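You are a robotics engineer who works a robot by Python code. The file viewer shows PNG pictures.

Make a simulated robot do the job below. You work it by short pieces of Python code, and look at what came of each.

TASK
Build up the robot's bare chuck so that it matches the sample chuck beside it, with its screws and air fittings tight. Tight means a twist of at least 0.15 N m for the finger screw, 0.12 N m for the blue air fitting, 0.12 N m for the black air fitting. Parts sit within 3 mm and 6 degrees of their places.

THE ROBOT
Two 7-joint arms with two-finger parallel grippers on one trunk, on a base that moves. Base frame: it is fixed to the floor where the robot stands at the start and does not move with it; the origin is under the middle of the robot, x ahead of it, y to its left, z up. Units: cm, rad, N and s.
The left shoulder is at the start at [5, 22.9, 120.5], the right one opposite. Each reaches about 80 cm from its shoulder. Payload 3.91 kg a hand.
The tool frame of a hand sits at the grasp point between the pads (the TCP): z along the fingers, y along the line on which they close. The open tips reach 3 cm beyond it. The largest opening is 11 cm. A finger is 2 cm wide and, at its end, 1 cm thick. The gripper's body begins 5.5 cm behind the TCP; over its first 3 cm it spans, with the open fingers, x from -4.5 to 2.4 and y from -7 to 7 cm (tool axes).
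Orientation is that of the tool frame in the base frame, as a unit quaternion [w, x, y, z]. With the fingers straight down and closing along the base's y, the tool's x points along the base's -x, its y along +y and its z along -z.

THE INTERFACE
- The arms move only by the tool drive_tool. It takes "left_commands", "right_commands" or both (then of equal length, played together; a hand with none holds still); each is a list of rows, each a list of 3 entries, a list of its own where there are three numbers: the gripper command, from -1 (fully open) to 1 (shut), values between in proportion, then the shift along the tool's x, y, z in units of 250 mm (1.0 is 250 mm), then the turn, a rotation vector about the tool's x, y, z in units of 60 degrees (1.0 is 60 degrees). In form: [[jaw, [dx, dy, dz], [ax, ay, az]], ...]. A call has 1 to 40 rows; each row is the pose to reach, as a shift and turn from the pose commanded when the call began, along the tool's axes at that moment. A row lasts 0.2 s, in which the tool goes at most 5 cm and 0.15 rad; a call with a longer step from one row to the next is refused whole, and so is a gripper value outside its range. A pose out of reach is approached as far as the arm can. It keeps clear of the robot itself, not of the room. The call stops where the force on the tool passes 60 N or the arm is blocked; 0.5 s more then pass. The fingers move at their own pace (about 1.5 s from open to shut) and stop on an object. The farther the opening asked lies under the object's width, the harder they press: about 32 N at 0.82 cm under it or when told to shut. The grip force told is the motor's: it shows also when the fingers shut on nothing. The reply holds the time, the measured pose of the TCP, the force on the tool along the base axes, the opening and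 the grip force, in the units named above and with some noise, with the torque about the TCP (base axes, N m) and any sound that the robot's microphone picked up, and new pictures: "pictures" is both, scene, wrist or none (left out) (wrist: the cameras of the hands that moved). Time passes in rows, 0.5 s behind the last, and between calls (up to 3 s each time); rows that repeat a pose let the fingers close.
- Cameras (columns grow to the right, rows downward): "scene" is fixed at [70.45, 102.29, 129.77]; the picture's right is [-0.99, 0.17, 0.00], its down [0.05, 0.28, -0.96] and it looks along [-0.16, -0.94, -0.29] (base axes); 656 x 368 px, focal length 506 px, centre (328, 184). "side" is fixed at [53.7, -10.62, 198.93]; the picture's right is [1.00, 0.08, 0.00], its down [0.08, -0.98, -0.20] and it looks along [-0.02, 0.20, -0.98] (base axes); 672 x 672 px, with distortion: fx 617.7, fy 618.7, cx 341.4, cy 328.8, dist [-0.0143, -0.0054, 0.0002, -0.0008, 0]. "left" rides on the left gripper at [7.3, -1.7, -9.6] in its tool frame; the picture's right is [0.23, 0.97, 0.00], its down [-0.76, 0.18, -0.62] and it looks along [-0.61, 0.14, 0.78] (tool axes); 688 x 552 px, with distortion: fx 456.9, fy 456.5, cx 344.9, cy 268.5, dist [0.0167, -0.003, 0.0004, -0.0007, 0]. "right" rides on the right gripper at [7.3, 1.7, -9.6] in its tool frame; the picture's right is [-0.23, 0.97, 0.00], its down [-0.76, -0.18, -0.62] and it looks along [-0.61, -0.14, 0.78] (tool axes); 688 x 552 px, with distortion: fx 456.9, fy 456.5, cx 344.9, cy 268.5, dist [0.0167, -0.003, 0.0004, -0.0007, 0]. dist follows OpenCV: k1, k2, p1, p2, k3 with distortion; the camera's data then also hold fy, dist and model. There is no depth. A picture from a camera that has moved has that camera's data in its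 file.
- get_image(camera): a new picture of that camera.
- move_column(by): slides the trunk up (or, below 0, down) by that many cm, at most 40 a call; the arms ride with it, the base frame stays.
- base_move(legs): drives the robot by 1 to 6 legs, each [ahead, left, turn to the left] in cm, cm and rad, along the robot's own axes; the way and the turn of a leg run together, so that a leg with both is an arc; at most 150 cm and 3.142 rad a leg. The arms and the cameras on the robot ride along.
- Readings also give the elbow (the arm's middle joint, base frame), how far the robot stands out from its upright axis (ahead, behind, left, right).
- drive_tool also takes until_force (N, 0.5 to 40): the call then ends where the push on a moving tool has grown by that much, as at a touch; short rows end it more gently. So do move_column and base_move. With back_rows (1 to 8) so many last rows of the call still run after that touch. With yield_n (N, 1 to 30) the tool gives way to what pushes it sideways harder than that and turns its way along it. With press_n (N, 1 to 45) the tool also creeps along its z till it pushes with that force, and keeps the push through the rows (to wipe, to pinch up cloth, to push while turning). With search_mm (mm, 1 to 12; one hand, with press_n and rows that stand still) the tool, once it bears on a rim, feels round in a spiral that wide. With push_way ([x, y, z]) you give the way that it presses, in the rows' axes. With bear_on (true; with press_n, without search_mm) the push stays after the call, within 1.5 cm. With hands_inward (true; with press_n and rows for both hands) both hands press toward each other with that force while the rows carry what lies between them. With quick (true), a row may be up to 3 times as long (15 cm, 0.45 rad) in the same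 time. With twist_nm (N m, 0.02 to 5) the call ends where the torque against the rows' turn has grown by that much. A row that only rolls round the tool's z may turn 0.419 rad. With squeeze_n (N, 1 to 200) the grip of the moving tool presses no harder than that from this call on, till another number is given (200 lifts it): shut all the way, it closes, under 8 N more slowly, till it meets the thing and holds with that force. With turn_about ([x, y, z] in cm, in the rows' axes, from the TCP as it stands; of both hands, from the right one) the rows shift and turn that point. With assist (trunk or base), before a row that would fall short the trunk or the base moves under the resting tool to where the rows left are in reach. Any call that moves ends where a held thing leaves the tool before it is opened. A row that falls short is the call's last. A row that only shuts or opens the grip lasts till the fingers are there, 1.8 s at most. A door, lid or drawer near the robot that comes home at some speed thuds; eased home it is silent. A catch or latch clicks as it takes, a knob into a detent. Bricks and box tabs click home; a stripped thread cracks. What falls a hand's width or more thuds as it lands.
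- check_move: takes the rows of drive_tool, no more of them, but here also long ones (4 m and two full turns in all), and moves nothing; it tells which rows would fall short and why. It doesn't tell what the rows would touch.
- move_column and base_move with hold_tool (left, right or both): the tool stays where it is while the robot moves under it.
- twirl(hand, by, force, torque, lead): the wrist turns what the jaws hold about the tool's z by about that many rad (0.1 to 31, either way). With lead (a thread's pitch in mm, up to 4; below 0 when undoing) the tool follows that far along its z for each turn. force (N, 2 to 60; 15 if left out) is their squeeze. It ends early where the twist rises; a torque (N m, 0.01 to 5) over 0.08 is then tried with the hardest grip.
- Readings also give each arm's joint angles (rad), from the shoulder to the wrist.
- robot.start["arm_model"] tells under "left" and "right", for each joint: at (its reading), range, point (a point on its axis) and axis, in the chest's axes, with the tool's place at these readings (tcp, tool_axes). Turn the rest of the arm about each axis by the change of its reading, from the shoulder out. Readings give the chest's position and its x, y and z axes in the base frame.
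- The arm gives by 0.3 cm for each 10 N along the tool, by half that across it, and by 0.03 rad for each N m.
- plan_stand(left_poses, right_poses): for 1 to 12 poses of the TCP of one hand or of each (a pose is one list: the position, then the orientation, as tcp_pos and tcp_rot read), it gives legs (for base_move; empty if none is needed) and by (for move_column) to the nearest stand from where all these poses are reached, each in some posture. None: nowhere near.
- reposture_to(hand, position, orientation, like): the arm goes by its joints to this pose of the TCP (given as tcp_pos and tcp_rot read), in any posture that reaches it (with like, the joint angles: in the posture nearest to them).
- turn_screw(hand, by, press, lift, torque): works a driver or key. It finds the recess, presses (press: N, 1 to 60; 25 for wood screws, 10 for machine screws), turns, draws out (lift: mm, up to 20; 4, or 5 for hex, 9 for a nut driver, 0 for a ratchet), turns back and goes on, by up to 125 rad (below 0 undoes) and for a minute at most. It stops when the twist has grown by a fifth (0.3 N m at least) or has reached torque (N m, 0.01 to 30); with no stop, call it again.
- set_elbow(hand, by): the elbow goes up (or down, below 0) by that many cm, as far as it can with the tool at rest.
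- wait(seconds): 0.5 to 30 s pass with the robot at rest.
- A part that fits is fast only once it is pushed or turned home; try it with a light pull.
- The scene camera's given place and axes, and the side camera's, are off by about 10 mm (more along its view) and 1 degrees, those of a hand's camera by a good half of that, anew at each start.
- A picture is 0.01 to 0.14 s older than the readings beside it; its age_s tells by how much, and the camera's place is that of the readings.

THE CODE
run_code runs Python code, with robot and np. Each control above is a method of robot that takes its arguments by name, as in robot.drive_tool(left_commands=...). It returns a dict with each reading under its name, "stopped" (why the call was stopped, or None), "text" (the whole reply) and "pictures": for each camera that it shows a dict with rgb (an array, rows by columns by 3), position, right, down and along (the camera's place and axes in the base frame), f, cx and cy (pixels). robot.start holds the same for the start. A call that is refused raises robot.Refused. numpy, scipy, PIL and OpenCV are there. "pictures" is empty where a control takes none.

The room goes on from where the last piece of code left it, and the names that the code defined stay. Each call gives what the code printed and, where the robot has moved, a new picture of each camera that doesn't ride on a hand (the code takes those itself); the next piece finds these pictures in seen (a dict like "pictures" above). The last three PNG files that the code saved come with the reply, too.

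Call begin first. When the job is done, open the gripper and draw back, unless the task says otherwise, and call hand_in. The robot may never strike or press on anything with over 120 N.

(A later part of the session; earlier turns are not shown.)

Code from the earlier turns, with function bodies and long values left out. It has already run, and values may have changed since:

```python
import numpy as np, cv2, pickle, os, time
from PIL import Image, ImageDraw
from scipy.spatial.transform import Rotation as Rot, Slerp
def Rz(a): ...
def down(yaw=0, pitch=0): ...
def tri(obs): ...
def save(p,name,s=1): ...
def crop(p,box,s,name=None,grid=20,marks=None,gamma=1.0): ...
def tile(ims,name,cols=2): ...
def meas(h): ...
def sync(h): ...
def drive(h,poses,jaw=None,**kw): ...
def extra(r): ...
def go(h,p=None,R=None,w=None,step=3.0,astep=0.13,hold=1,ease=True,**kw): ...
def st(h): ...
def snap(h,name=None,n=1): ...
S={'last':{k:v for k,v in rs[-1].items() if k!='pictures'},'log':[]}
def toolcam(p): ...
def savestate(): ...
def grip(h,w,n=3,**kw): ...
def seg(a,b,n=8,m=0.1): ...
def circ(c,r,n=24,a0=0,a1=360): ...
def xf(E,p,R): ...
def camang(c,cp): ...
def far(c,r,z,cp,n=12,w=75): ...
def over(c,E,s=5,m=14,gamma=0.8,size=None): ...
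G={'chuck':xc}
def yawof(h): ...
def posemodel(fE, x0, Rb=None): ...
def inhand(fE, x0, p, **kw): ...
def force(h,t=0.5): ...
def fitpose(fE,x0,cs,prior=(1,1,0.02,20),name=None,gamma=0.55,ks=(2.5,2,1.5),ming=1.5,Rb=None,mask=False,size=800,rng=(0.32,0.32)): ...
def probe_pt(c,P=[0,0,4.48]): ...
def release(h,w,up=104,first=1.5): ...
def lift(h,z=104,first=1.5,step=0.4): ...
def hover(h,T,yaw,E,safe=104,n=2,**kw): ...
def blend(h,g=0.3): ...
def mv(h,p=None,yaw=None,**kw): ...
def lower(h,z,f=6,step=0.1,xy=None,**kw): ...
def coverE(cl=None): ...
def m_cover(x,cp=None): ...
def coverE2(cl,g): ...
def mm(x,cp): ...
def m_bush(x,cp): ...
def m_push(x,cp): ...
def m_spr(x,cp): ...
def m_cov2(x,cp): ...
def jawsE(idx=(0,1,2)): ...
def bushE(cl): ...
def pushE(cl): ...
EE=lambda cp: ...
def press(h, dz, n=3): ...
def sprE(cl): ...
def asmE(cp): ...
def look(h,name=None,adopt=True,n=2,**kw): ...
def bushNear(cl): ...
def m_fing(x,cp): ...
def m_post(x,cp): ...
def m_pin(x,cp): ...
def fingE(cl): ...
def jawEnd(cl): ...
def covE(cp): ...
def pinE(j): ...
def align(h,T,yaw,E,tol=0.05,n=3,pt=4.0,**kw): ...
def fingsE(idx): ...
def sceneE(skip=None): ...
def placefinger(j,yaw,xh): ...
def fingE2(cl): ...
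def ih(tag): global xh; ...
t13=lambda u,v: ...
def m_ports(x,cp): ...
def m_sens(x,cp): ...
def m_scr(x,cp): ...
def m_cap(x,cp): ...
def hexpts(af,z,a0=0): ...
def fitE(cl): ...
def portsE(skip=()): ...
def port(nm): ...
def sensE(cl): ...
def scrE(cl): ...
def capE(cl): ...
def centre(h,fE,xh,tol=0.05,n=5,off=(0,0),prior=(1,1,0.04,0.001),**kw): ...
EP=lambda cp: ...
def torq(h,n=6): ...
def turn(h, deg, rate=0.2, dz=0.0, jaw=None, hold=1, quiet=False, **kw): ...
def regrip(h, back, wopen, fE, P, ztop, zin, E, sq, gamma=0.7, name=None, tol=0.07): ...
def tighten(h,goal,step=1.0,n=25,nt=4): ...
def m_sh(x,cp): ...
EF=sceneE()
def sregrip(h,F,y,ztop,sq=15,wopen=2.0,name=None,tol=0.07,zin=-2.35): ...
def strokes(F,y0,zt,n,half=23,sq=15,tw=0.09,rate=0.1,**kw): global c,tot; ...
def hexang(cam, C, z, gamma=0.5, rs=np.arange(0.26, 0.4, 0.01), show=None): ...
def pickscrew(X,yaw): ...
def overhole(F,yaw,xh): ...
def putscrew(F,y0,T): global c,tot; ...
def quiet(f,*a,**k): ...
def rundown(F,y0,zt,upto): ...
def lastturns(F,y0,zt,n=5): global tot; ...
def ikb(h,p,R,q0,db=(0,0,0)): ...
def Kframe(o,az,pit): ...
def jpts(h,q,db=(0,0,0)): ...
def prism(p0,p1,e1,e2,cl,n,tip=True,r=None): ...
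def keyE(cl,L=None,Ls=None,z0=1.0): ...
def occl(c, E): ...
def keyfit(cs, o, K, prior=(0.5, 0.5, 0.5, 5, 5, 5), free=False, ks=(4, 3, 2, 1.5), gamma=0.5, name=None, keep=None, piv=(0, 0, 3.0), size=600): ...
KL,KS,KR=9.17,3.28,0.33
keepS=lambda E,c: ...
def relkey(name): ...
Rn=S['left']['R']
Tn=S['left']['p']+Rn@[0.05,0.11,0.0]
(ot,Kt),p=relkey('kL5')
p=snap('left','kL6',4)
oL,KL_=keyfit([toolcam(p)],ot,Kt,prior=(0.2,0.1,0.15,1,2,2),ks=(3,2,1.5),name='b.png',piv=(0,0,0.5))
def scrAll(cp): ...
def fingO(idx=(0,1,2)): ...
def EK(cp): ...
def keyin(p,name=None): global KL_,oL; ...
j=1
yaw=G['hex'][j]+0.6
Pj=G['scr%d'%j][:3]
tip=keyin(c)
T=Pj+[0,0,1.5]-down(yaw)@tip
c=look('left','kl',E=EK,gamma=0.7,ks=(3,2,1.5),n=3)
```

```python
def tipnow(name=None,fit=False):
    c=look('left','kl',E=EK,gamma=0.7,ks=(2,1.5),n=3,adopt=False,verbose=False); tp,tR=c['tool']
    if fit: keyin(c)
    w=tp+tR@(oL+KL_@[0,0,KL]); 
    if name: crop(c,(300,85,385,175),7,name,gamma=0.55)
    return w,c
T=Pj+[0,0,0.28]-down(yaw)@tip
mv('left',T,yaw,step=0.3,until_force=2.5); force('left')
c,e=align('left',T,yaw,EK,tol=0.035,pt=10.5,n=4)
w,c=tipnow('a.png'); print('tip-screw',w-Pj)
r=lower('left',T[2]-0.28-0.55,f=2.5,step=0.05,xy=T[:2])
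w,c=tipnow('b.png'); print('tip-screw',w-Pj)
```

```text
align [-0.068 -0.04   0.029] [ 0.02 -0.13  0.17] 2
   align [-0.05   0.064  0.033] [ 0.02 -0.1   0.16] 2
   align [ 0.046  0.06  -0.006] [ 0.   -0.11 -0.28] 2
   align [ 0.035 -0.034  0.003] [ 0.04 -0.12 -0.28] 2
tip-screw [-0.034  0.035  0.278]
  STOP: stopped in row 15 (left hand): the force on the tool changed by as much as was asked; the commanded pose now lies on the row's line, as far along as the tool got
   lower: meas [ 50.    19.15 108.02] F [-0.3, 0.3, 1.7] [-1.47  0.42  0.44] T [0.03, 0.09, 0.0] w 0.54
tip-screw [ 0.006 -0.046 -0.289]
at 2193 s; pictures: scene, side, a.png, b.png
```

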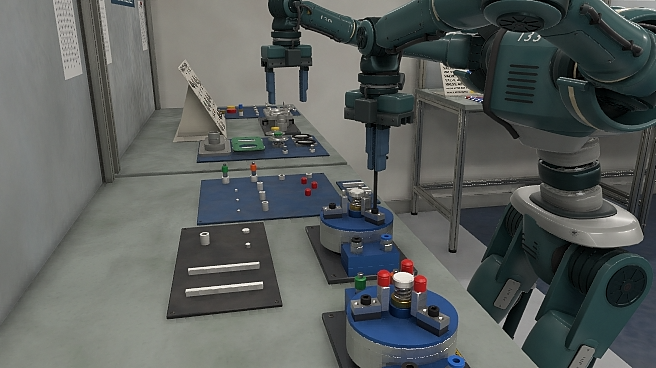

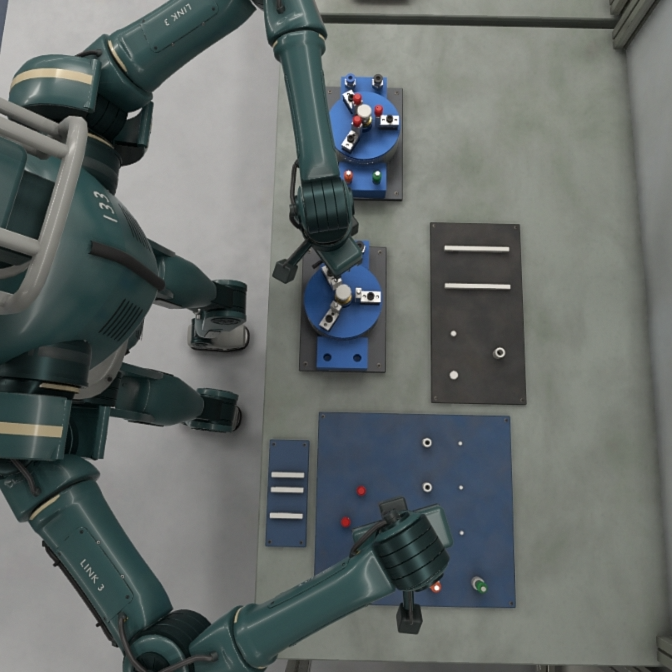

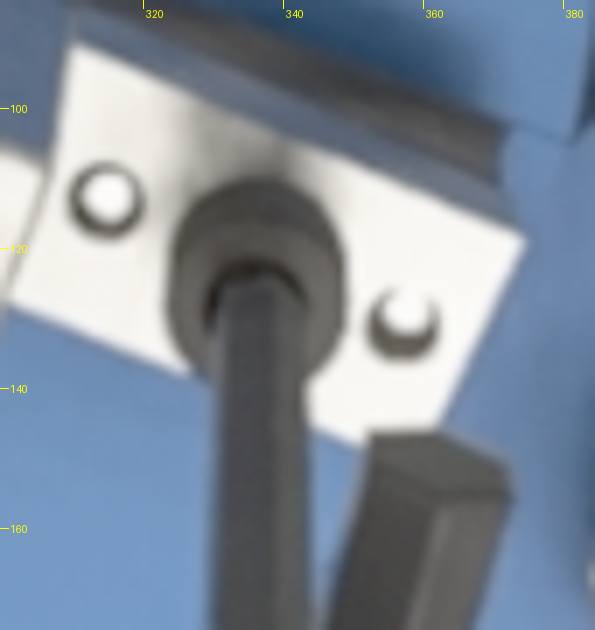

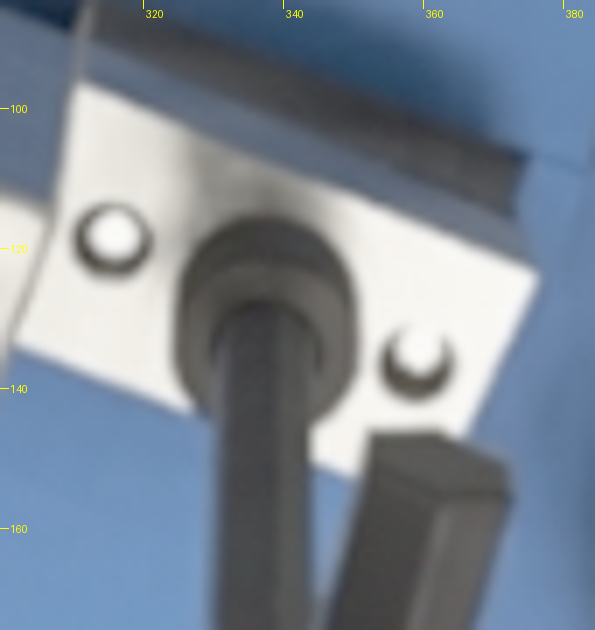

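```python
S['left']['p']=0.5*(S['left']['p']+c['tool'][0])
r=press('left',0.2)
w,c=tipnow(); print('tip-screw',w-Pj)
t0=torq('left',8); print('t0',t0)
out=tighten('left',0.245,step=2,n=25,nt=4)
w,c=tipnow('a.png',fit=True); print('tip-screw',w-Pj)
```

```text
press: cmd z 107.84 meas [ 50.05  19.11 108.01] F [-1.55, 0.84, 4.71] w 0.54 
tip-screw [ 0.047 -0.078 -0.308]
t0 [ 0.044  0.167 -0.001]
   yaw 37.4 q7 -1.154 Tz -0.000 F [-0.84, -0.64, 3.72] w 0.54 31.7
   yaw 35.4 q7 -1.183 Tz 0.003 F [-0.21, -0.59, 3.93] w 0.54 32.0
   yaw 33.4 q7 -1.220 Tz 0.110 F [-1.82, 1.05, 4.95] w 0.54 32.5
   yaw 31.4 q7 -1.246 Tz 0.120 F [-1.76, 1.44, 4.33] w 0.55 31.9
   yaw 29.4 q7 -1.278 Tz 0.155 F [-1.92, -0.36, 2.78] w 0.55 32.2
   yaw 27.4 q7 -1.312 Tz 0.182 F [-1.24, -0.14, 3.27] w 0.55 32.3
   yaw 25.4 q7 -1.342 Tz 0.163 F [-1.2, -0.14, 2.64] w 0.55 32.1
   yaw 23.4 q7 -1.386 Tz 0.190 F [-1.88, 0.37, 4.97] w 0.55 32.3
   yaw 21.4 q7 -1.414 Tz 0.188 F [-2.5, 0.84, 4.92] w 0.55 32.1
   yaw 19.4 q7 -1.447 Tz 0.208 F [-0.99, 0.41, 2.97] w 0.55 31.9
   yaw 17.4 q7 -1.478 Tz 0.205 F [-2.28, 0.5, 5.17] w 0.55 32.4
   yaw 15.4 q7 -1.518 Tz 0.190 F [-1.58, 0.61, 2.73] w 0.55 31.7
   yaw 13.4 q7 -1.546 Tz 0.220 F [-2.15, 0.57, 3.53] w 0.55 31.8
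   yaw 11.4 q7 -1.581 Tz 0.232 F [-1.9, 0.42, 3.85] w 0.55 31.9
   yaw 9.4 q7 -1.614 Tz 0.217 F [-2.1, 1.54, 3.23] w 0.55 32.1
   yaw 7.4 q7 -1.649 Tz 0.230 F [-1.71, 2.02, 5.38] w 0.56 31.9
   yaw 5.4 q7 -1.686 Tz 0.235 F [-2.2, 1.54, 3.59] w 0.56 31.7
   yaw 3.4 q7 -1.728 Tz 0.245 F [-1.91, 1.32, 5.46] w 0.56 31.6
   fit [-0.021, 0.026, 0.008, -0.347, -0.001, -1.856] n 74 med 0.46 in 0.65
   key in hand [-0.216  0.051  1.394] [-0.47  0.14 -1.47] tip [-0.193  0.126 10.564]
tip-screw [ 0.095  0.093 -0.385]
at 2248 s; pictures: scene, side, a.png
```

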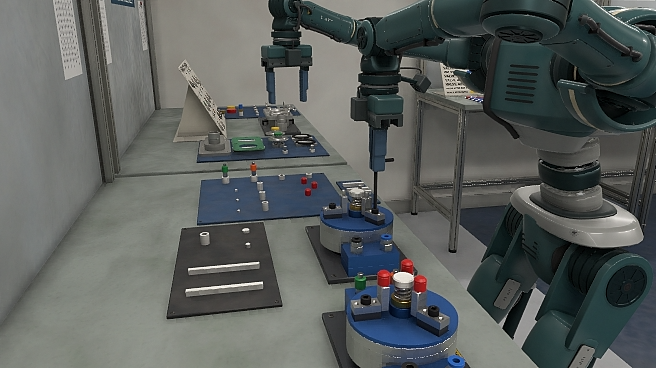

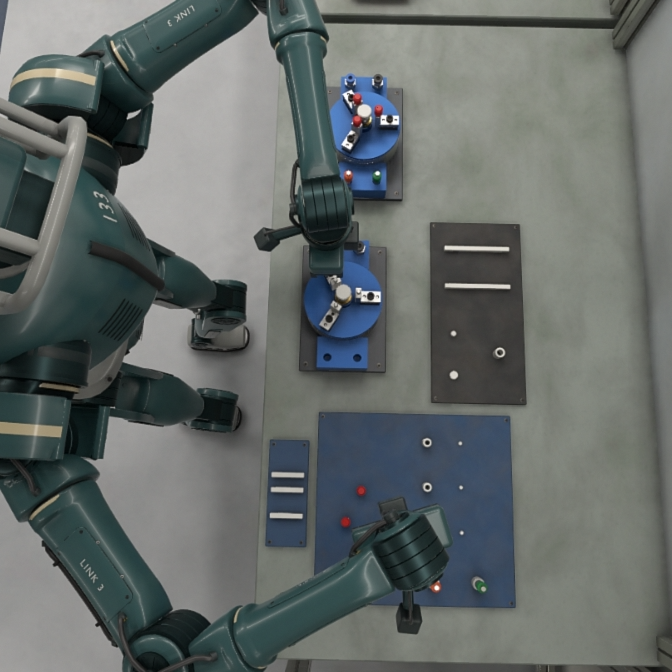

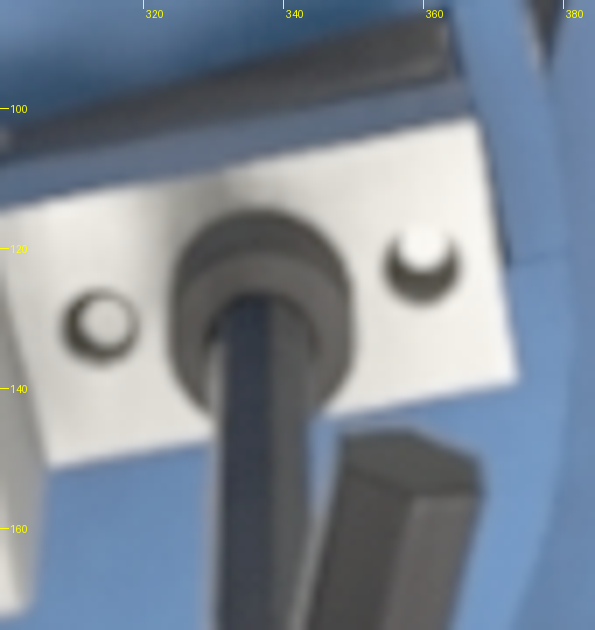

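```python
def keyout():
    print('hold',torq('left',8))
    turn('left',-3.5,rate=0.02); print('eased',torq('left',4))
    r=mv('left',S['left']['p']+[0,0,1.2],step=0.1,until_force=8,chk=False); print(force('left')); assert not r['stopped']
    c=look('left','kl',E=EK,gamma=0.7,ks=(3,2,1.5),n=3,verbose=False); keyin(c); crop(c,(300,85,385,175),6,'c.png',gamma=0.55)
    mv('left',[*S['left']['p'][:2],113],step=1,hold=0,chk=False)
def keyto(j,yaw):
    global Pj,T,c
    Pj=G['scr%d'%j][:3]; tip=oL+KL_@[0,0,KL]
    T=Pj+[0,0,4.6]-down(yaw)@tip
    mv('left',T,yaw,step=1.5,astep=0.1); force('left')
    c=look('left','kl',E=EK,gamma=0.7,ks=(3,2,1.5),n=3); tip=keyin(c)
    T=Pj+[0,0,1.5]-down(yaw)@tip
    mv('left',T,yaw,step=0.5,until_force=3); force('left')
    c=look('left','kl',E=EK,gamma=0.7,ks=(3,2,1.5),n=3)
    T=Pj+[0,0,0.28]-down(yaw)@tip
    mv('left',T,yaw,step=0.3,until_force=2.5); force('left')
    c,e=align('left',T,yaw,EK,tol=0.04,pt=10.5,n=4)
    w,c=tipnow('a.png'); print('tip-screw',w-Pj)
    r=lower('left',T[2]-0.28-0.55,f=2.5,step=0.05,xy=T[:2])
    w,c=tipnow('b.png'); print('tip-screw',w-Pj); return w-Pj
keyout()
d=keyto(2,G['hex'][2]+60)
```

```text
hold [0.178 0.096 0.231]
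   turn -3.5 -> yaw 6.9 [ 49.97  19.22 107.96] F [-0.2, 0.7, 5.4] T [0.04, -0.02, 0.02] w 0.55 32.0 
eased [0.033 0.065 0.058]
[-0.6   0.59 -4.37]
   fit [0.002, 0.045, 0.006, 0.144, 0.38, 0.05] n 77 med 0.28 in 0.69
   key in hand [-0.216  0.097  1.4  ] [-0.32  0.52 -1.43] tip [-0.133  0.148 10.569]
   loc ['Pfl'] [2.0] edges 47 med 0.30 tool [ 50.714  11.455 113.155] -cmd [0.02  0.199 0.124] dR [ 0.12 -0.16 -0.06]
   fit [-0.026, 0.012, -0.013, -0.113, 0.407, 0.787] n 55 med 0.54 in 0.6
   key in hand [-0.245  0.109  1.387] [-0.43  0.93 -0.64] tip [-0.097  0.177 10.555]
  STOP: stopped in row 5 (left hand): the force on the tool changed by as much as was asked; the commanded pose now lies on the row's line, as far along as the tool got
   loc ['Pfl'] [0.5] edges 71 med 0.65 tool [ 50.614  11.12  112.455] -cmd [ 0.064 -0.02   0.005] dR [ 0.03 -0.02 -0.03]
  STOP: stopped in row 5 (left hand): the force on the tool changed by as much as was asked; the commanded pose now lies on the row's line, as far along as the tool got
   align [ 0.057  0.056 -3.389] [-0.11 -0.07 -0.07] 1
Traceback (most recent call last):
  File "code145", line 23, in <module>
    d=keyto(2,G['hex'][2]+60)
  File "code145", line 18, in keyto
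    c,e=align('left',T,yaw,EK,tol=0.04,pt=10.5,n=4)
        ~~~~~^^^^^^^^^^^^^^^^^^^^^^^^^^^^^^^^^^^^^^
RuntimeError: OFF by 1.09 0.008 | left joints allow a turn about the tool's z of: [3.142, -3.316]
at 2272 s; pictures: scene, side, c.png
```

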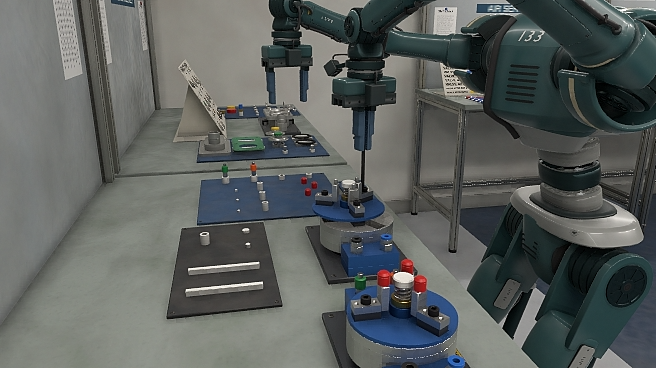

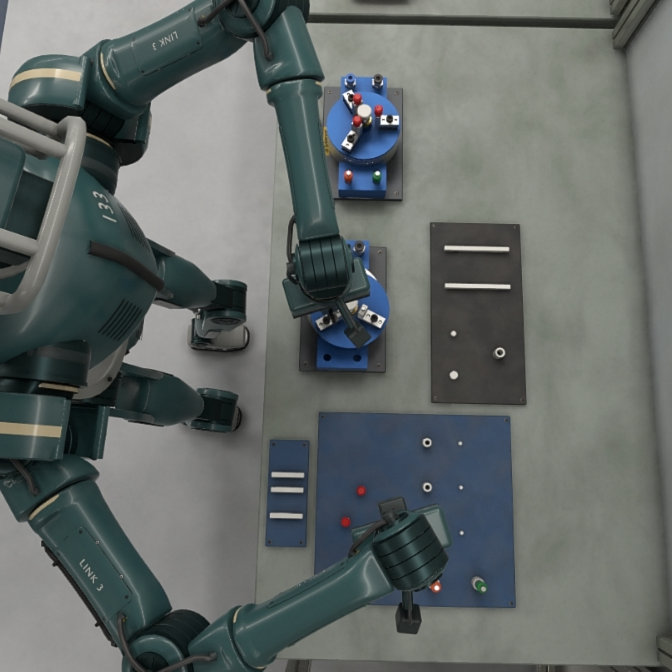

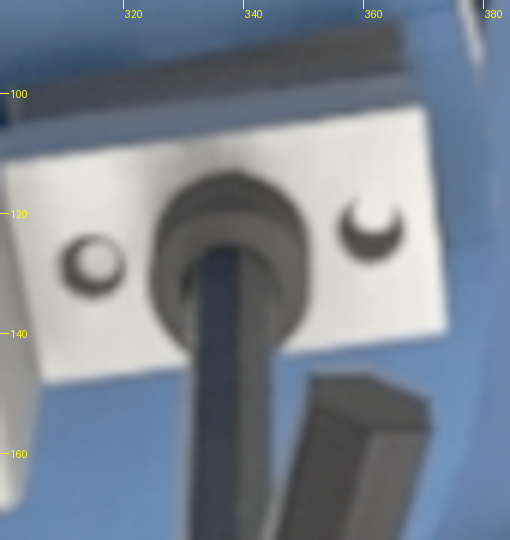

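```python
print(force('left')); st('left'); print(S['last']['text'] if 'text' in S['last'] else '')
pL=snap('left','m1L',3); pR=snap('right','m1R',3); s=snap('scene','m1S',4); s2=snap('side','m1T',4)
save(pL,'a.png',1.4)
tile([crop(s,(295,140,415,260),7,gamma=0.7),crop(s2,(290,240,410,380),6,gamma=0.7)],'b.png')
save(pR,'c.png',1.2)
for l in S['log'][-14:]: print(l[0],l[1].round(2),l[3],l[7])
```

```text
[-1.6   0.13 17.51]
left cmd [ 50.69  11.17 109.73] meas [ 50.67  11.16 109.73] dR [0. 0. 0.] F [-1.6, 0.13, 17.51] T [0.03, 0.16, -0.02] w 0.53 g 32.4 q [2.13, 0.21, -2.0, 1.75, -1.05, 1.22, 0.12] cz 122.17
clock: 2272.4
left_tcp_pos: [50.67, 11.16, 109.73]
left_tcp_rot: [-0.001, 0.824, -0.567, 0.004]
left_ft_force: [-0.3, -0.4, 16.8]
left_mean force: [-1.6, 0.13, 17.51]
left_wrist_torque: [0.03, 0.16, -0.02]
left_grip_width: 0.53
left_grip_force: 32.4
left_joint angles: [2.135, 0.208, -1.998, 1.752, -1.054, 1.216, 0.122]
left_elbow: [42.07, 38.62, 137.89]
right_tcp_pos: [62.08, -19.97, 114.04]
right_tcp_rot: [0.001, 0.819, -0.574, 0.002]
right_ft_force: [0.2, -0.2, 0.7]
right_mean force: [-0.08, 0.18, 0.11]
right_wrist_torque: [0.0, -0.01, 0.0]
right_grip_width: 7.03
right_grip_force: 0.1
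right_joint angles: [1.667, 0.873, -1.368, 1.456, -1.541, 1.854, 1.819]
right_elbow: [37.13, -34.36, 124.77]
trunk travel left (down, up): [-44.2, 6.1]
robot x, y, heading: [10.86, 10.9, -0.001]
stands out: [57.2, 29.5, 33.5, 52.0]
chest position: [10.62, 10.84, 122.17]
chest axes: [[1.0, 0.0019, 0.0013], [-0.0019, 1.0, 0.0], [-0.0013, 0.0, 1.0]]
left [ 50.03  19.19 112.84] [ 49.87  19.05 112.87] None
left [ 50.02  19.18 109.86] [ 49.99  19.17 109.79] None
left [ 50.02  19.18 108.64] [ 49.95  19.31 108.49] None
left [ 50.02  19.18 108.64] [ 50.    19.14 108.64] None
left [ 50.02  19.18 108.64] [ 49.81  19.16 108.63] None
left [ 50.02  19.18 108.64] [ 49.97  19.18 108.73] None
left [ 50.02  19.18 107.81] [ 50.    19.15 108.02] stopped in row 15 (left hand): the force on the tool changed by as much as was asked; the commanded pose now lies on the row's line, as far along as the tool got
left [ 50.02  19.16 107.84] [ 50.05  19.11 108.01] None
left [ 50.02  19.16 109.04] [ 50.12  19.32 108.87] None
left [ 50.19  19.24 113.  ] [ 50.1   19.35 113.29] None
left [ 50.72  11.24 112.98] [ 50.64  11.29 113.15] None
left [ 50.73  11.29 109.87] [ 50.55  11.14 112.45] stopped in row 5 (left hand): the force on the tool changed by as much as was asked; the commanded pose now lies on the row's line, as far along as the tool got
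left [ 50.73  11.29 108.65] [ 50.52  11.23 112.08] stopped in row 5 (left hand): the force on the tool changed by as much as was asked; the commanded pose now lies on the row's line, as far along as the tool got
left [ 50.73  11.29 108.65] [ 50.69  11.17 109.73] None
at 2272 s; pictures: scene, side, a.png, b.png, c.png
```

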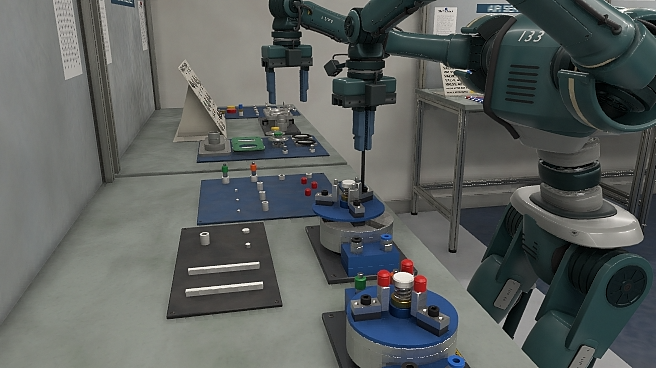

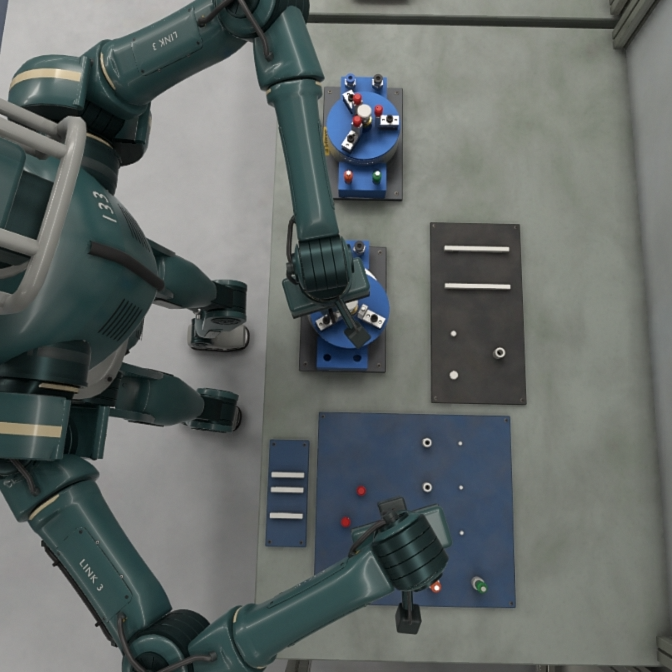

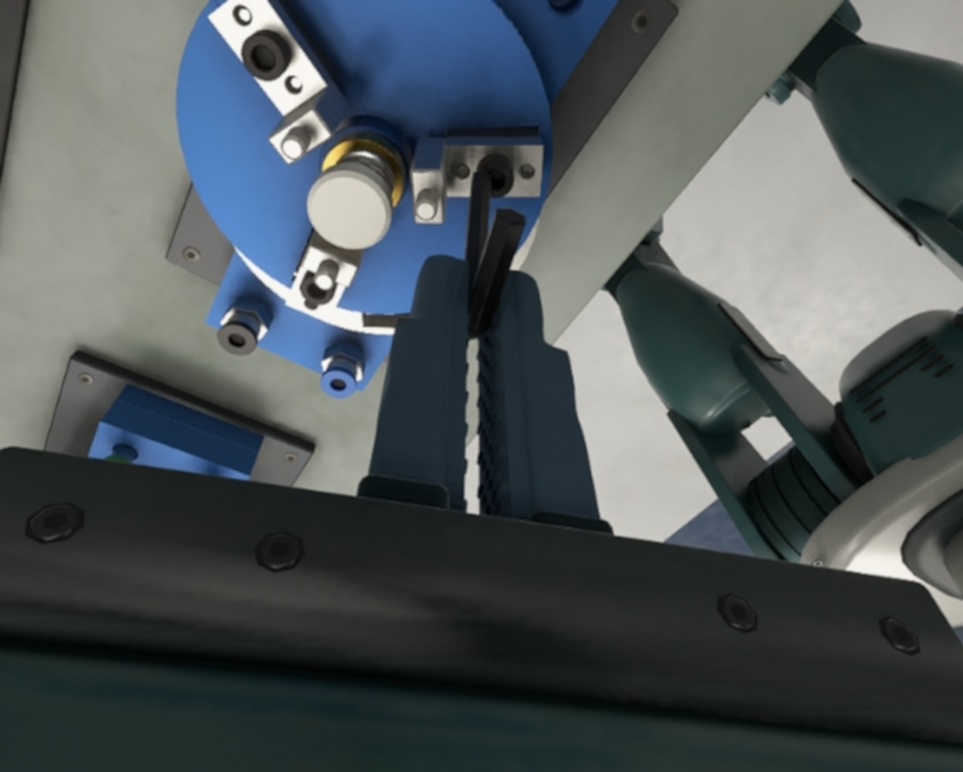

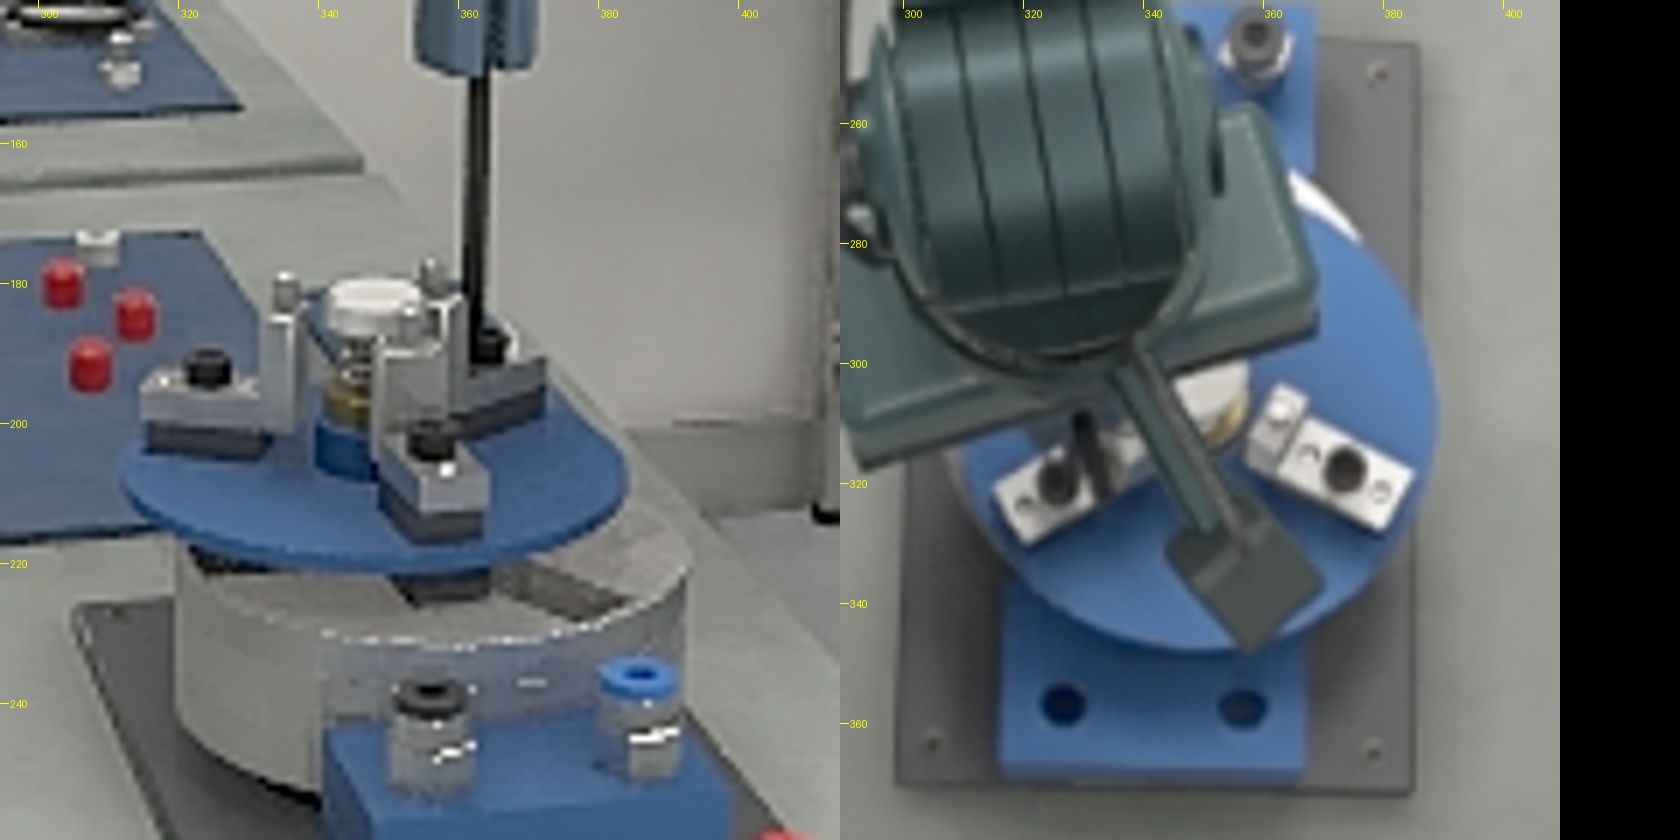

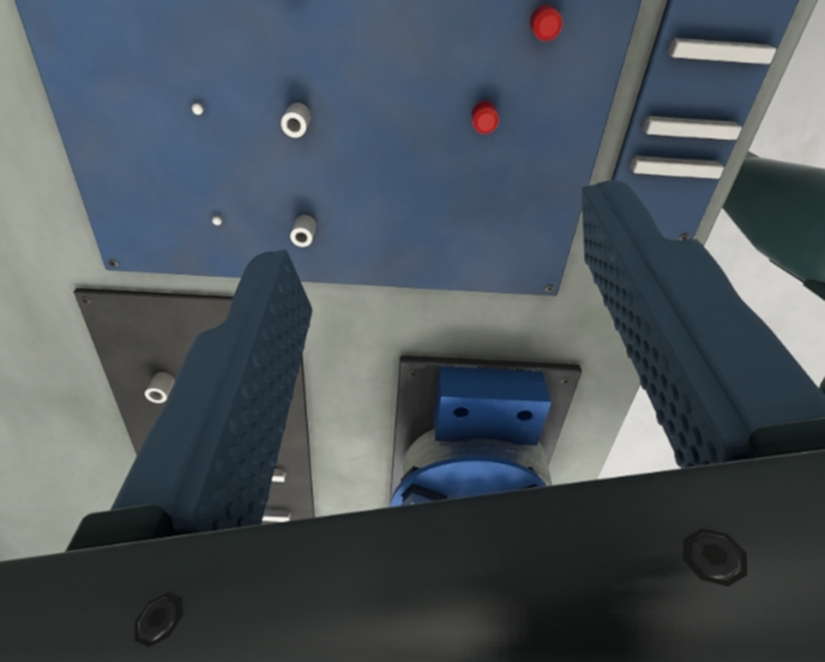

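```python
sync('left'); S['left']['yaw']=yawof('left')
for k in range(8):
    r=mv('left',S['left']['p']+[0,0,0.25],step=0.09,chk=False,hold=1); F=force('left'); print(meas('left')[0],F,extra(r).split('/')[-1][:60] if 'sound' in r['text'] or 'heard' in r['text'] else '')
    if F[2]<-1.2: print('PULL'); break
p=snap('left','m2L',3); crop(p,(100,0,420,260),3,'a.png',gamma=0.7)
```

```text
[ 50.72  11.13 109.73] [-1.05 -0.24 12.7 ] 
[ 50.72  11.19 109.73] [-0.24 -0.96  3.32] 
Traceback (most recent call last):
  File "code147", line 3, in <module>
    r=mv('left',S['left']['p']+[0,0,0.25],step=0.09,chk=False,hold=1); F=force('left'); print(meas('left')[0],F,extra(r).split('/')[-1][:60] if 'sound' in r['text'] or 'heard' in r['text'] else '')
RuntimeError: OFF by 0.91 0.002 | left joints allow a turn about the tool's z of: [3.142, -3.491]
at 2278 s; pictures: scene, side
```

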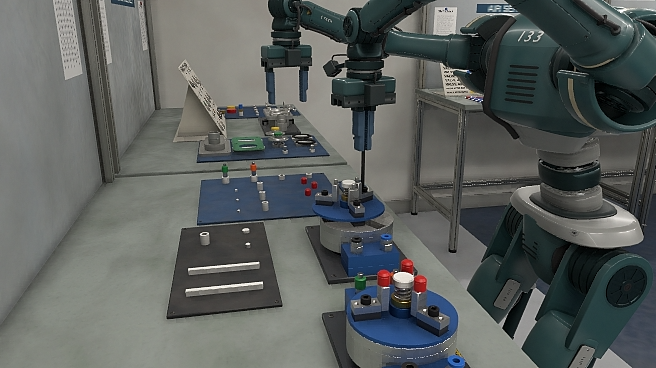

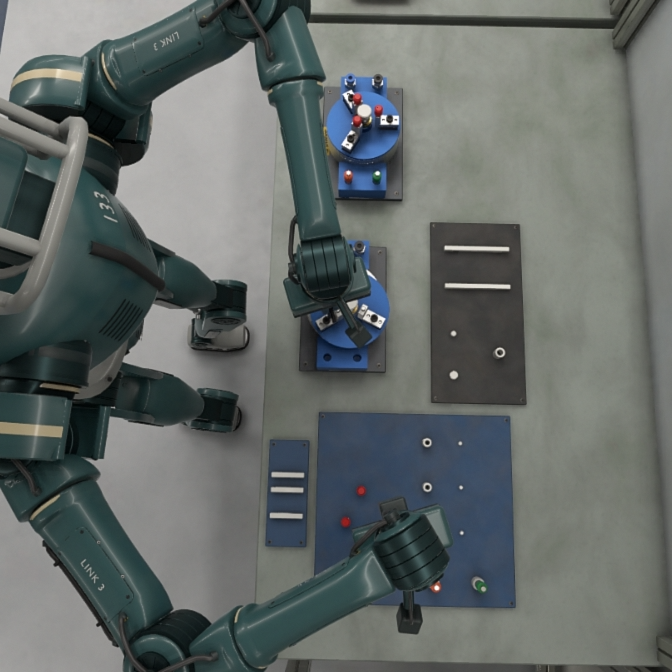

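```python
print(force('left')); sync('left')
for k in range(8):
    r=mv('left',S['left']['p']+[0,0,0.25],step=0.09,chk=False,hold=1); F=force('left'); print(meas('left')[0],F); sync('left')
    if F[2]<-1.2: print('PULL'); break
p=snap('left','m2L',3); crop(p,(100,0,420,260),3,'a.png',gamma=0.7)
```

```text
[-0.35  0.5  -0.02]
[ 50.7   11.14 109.74] [ 0.34 -0.12 -0.2 ]
[ 50.64  11.31 110.15] [-0.21  0.1  -0.14]
[ 50.7   11.33 110.39] [-0.12 -0.06 -0.47]
[ 50.72  11.32 110.62] [-0.43  0.13  0.31]
[ 50.74  11.2  110.91] [-0.32  0.07  0.33]
[ 50.82  11.21 111.31] [-0.08 -0.05 -0.27]
[ 50.72  11.25 111.19] [ 0.31  0.1  -0.05]
[ 50.74  11.4  111.59] [-0.01  0.1   0.2 ]
at 2295 s; pictures: scene, side, a.png
```

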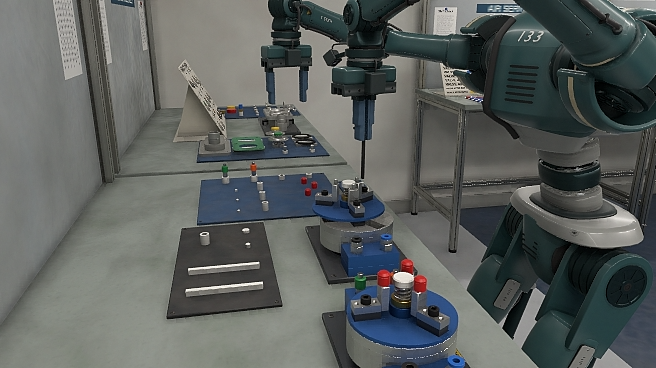

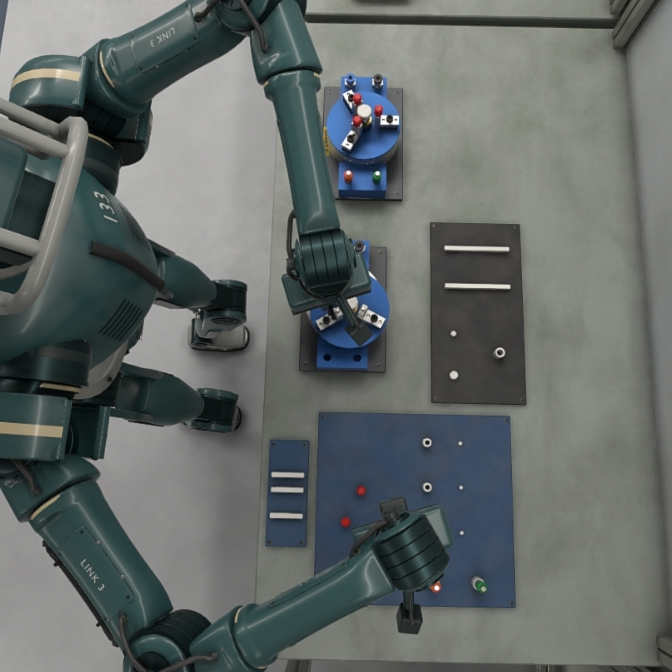

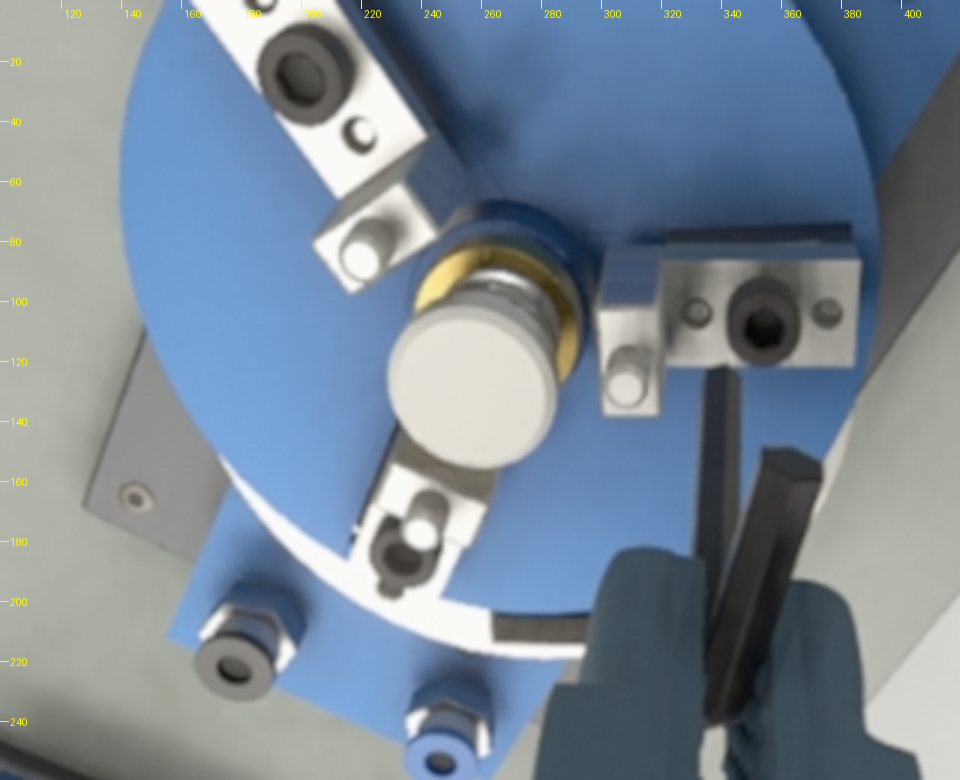

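```python
mv('left',[*S['left']['p'][:2],118],step=1.5,hold=0,chk=False); F=force('left'); print(F); assert F[2]>-1
mv('left',[52,47,119],90,step=2,astep=0.1); force('left')
MV=[]
for k,(p,yw) in enumerate([((53,8,110),-240),((56,13,110),-180),((55,18,110),-110),((50,17,110),-40),((49,12,110),30)]):
    mv('right',p,yw,w=7,step=3); force('right')
    q=look('right','M%d'%k,E=EP,gamma=0.7,ks=(2,1.5),adopt=False,n=3); MV.append(q)
tile([Image.fromarray(q['rgb']).crop((100,0,600,380)) for q in MV],'a.png',3)
```

```text
[-0.26 -0.19 -0.06]
   loc ['Hs1', 'Pnl', 'Pnr'] [1.3, 0.0, 0.6] edges 46 med 0.11 tool [ 53.155   8.08  109.948] -cmd [ 0.113  0.032 -0.028] dR [-0.09  0.05  0.02]
   loc ['Hs1', 'Hs2', 'Pfl', 'Snr', 'Tnl'] [1.0, 0.8, 0.3, 0.2, 0.4] edges 58 med 0.12 tool [ 56.02   13.022 110.013] -cmd [ 0.008  0.058 -0.02 ] dR [-0.1   0.13  0.06]
   loc ['Cnr', 'Pnl', 'Tnl'] [1.3, 0.3, 0.0] edges 42 med 0.20 tool [ 54.978  17.956 109.925] -cmd [ 0.014 -0.035 -0.087] dR [-0.13 -0.15 -0.15]
   loc ['Knl', 'Pfl', 'Pnr'] [0.4, 1.2, 0.4] edges 24 med 0.13 tool [ 50.056  17.06  109.963] -cmd [ 0.047  0.057 -0.031] dR [ 0.19 -0.01 -0.02]
   loc ['Hs1', 'Hs2', 'Pfr', 'Pnl'] [0.6, 1.2, 0.5, 0.6] edges 56 med 0.09 tool [ 49.065  12.078 109.898] -cmd [ 0.041  0.072 -0.078] dR [-0.03 -0.09 -0.03]
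at 2321 s; pictures: scene, side, a.png
```

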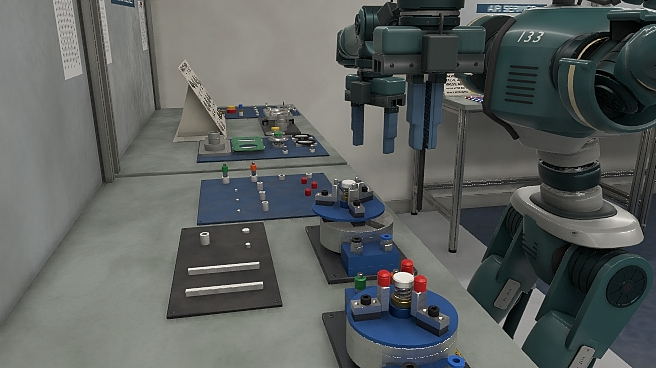

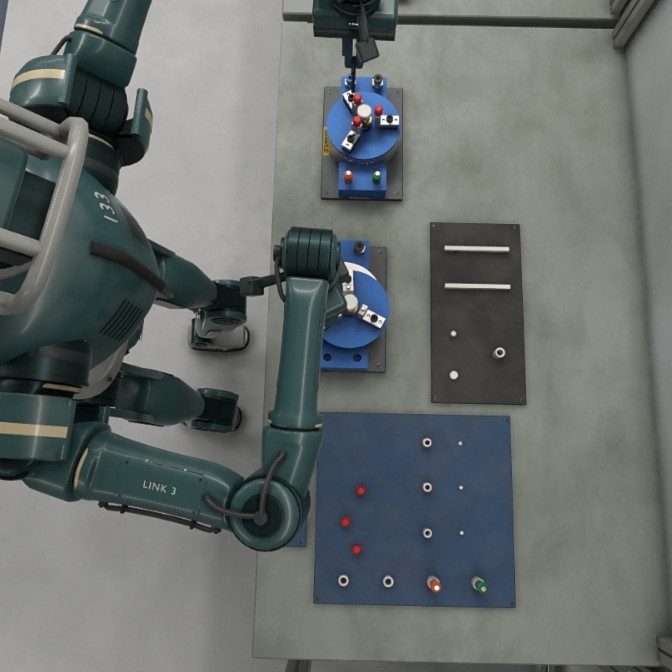

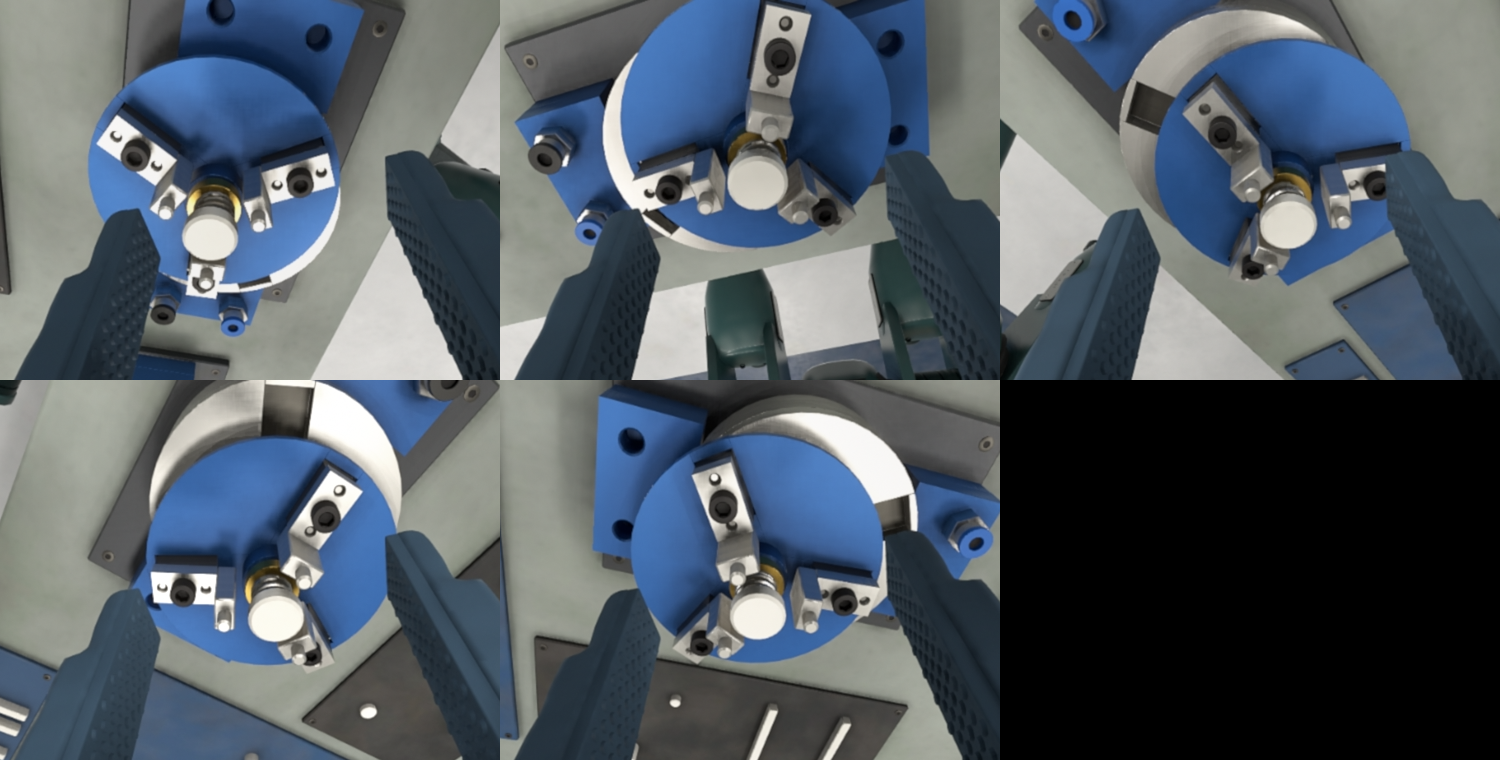

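```python
h_a,ra=tri([(MV[0],(234,154)),(MV[1],(379,58)),(MV[4],(302,263))]); h_b,rb=tri([(MV[0],(399,182)),(MV[3],(283,213)),(MV[4],(323,128))]); h_c,rc=tri([(MV[1],(270,188)),(MV[2],(322,134)),(MV[3],(425,135)),(MV[4],(445,221))])
print(h_a,ra,h_b,rb,h_c,rc); cc=(h_a+h_b+h_c)/3; print('centre',cc)
def fingS(cl): return np.vstack([seg((1.64,-.91,0),(1.64,.91,0),14),seg((-1.5,-.91,0),(1.64,-.91,0),8),seg((-1.5,.91,0),(1.64,.91,0),8),circ((1.125,0,0),0.285,12),circ((0,0,0.72),0.635,24),circ((-2.13,0,3.28),0.3,10)])
FM=[]; ims=[]
for h_ in(h_a,h_b,h_c):
    a=np.degrees(np.arctan2(*(h_-cc)[1::-1]))
    vs=[q for q in MV if abs((camang(h_,q['position'])-a+180)%360-180)<125]
    x=fitpose(fingS,[h_[0],h_[1],h_[2]-0.72,a,0,0],vs,prior=(0.5,0.5,0.5,5,3,3),gamma=0.7,ks=(4,3,2,1.5),rng=None,mask=True); FM.append(x)
    m=posemodel(fingS,x); ims+=[over(q,m(x,q['position']),size=330,gamma=0.7) for q in vs[:3]]
tile(ims,'a.png',3)
def discE(cl): return far((0,0),6.8,0,cl,60,150)
xc=fitpose(discE,[cc[0],cc[1],cc[2]-2.6,0,0,0],MV,prior=(0.5,0.5,0.5,0.001,3,3),gamma=0.8,ks=(5,3,2,1.5),rng=None,mask=True)
xp=fitpose(pushE,[cc[0],cc[1],cc[2]+2.2,0,0,0],MV,prior=(0.5,0.5,0.5,0.001,2,2),gamma=0.8,ks=(5,3,2,1.5),rng=None,mask=True)
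print(G['cov2'],G['pushA'],G['bushA'],G['chuck'],G['jaws'],G['coverg'])
```

```text
[58.009 11.651 98.624] [[1.2, 1.3], [0.0, -1.6], [-0.5, -0.1]] [50.169 10.751 98.658] [[-0.5, 0.6], [0.1, -0.1], [-0.7, -0.7]] [53.177 18.065 98.607] [[-0.5, 1.5], [-0.5, -2.1], [-0.8, 1.1], [-1.4, -0.1]]
centre [53.785 13.489 98.629]
   fit [58.034, 11.635, 98.252, -24.452, -0.766, -0.421] n 176 med 0.38 in 0.73
   fit [50.135, 10.759, 98.252, -145.318, 0.433, 0.005] n 221 med 0.3 in 0.79
   fit [53.167, 18.104, 98.276, 96.121, -0.435, -0.627] n 222 med 0.46 in 0.65
   fit [53.794, 13.545, 96.377, 0.0, -0.087, -0.127] n 247 med 0.21 in 0.85
   fit [53.809, 13.529, 101.083, -0.0, 0.416, -0.192] n 219 med 0.21 in 0.92
[52.642 15.393 95.222  1.251  1.585  0.941] [52.607 15.375 99.847  0.   ] [52.506 15.305 97.323 -0.   ] [52.623 15.428 94.74   2.811  2.196  6.396  2.293  6.788] [[ 57.228  15.609  96.153   2.571]
 [ 50.091  19.266  96.162 122.77 ]
 [ 50.535  11.286  96.134 243.339]] [2.923 6.292 1.961 6.8   0.445]
at 2321 s; pictures: a.png
```

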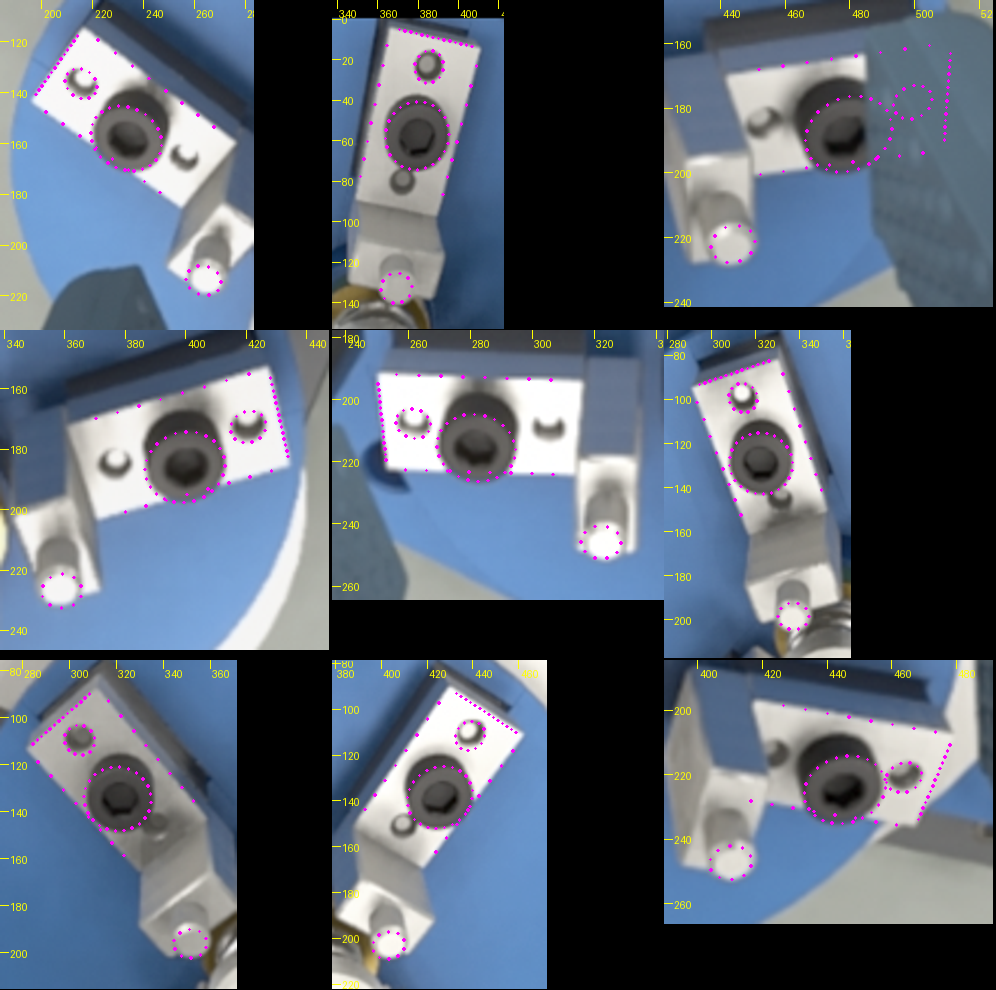

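```python
A=FM[1]; ya=A[3]+180
mv('right',[A[0],A[1],108],ya,w=3.2,step=2); force('right')
# observer
mv('left',[56,42,116],180,step=2,astep=0.1,hold=0)
mv('left',[66,22,109.5],235,step=2,astep=0.1); force('left'); st('left')
cl=look('left','ob0',E=EP,gamma=0.7,ks=(2,1.5),n=3); save(cl,'a.png',1.3)
c=look('right','srv',E=EP,gamma=0.7,ks=(2,1.5),n=2)
mv('right',[A[0],A[1],103],ya,step=1); force('right')
xh=inhand(fingS,[0,0,A[2]-103,180],snap('right','h',3),prior=(1,1,0.06,3),gamma=0.7,name='b.png',size=500)
```

```text
left cmd [ 66.02  22.   109.47] meas [ 66.08  21.97 109.38] dR [-0.02  0.12 -0.08] F [0.05, -0.03, -0.5] T [0.0, -0.01, -0.04] w 0.57 g 31.9 q [2.03, 0.27, -2.17, 1.23, -0.98, 1.32, 1.7] cz 122.1
   loc ['Cnr', 'Pfl'] [2.2, 1.1] edges 41 med 0.15 tool [ 66.009  22.017 109.441] -cmd [-0.015  0.02  -0.026] dR [-0.07 -0.02 -0.02]
   loc ['Cnr', 'Hs1', 'Hs2', 'Pfr', 'Pnl', 'Sfr'] [0.5, 3.1, 0.4, 0.5, 0.4, 0.3] edges 67 med 0.12 tool [ 50.115  10.806 107.992] -cmd [-0.02   0.047 -0.008] dR [-0.03 -0.11  0.18]
   fit [-0.053, 0.031, -4.7, 179.523] n 73 med 0.19 in 0.79
at 2333 s; pictures: scene, side, a.png, b.png
```

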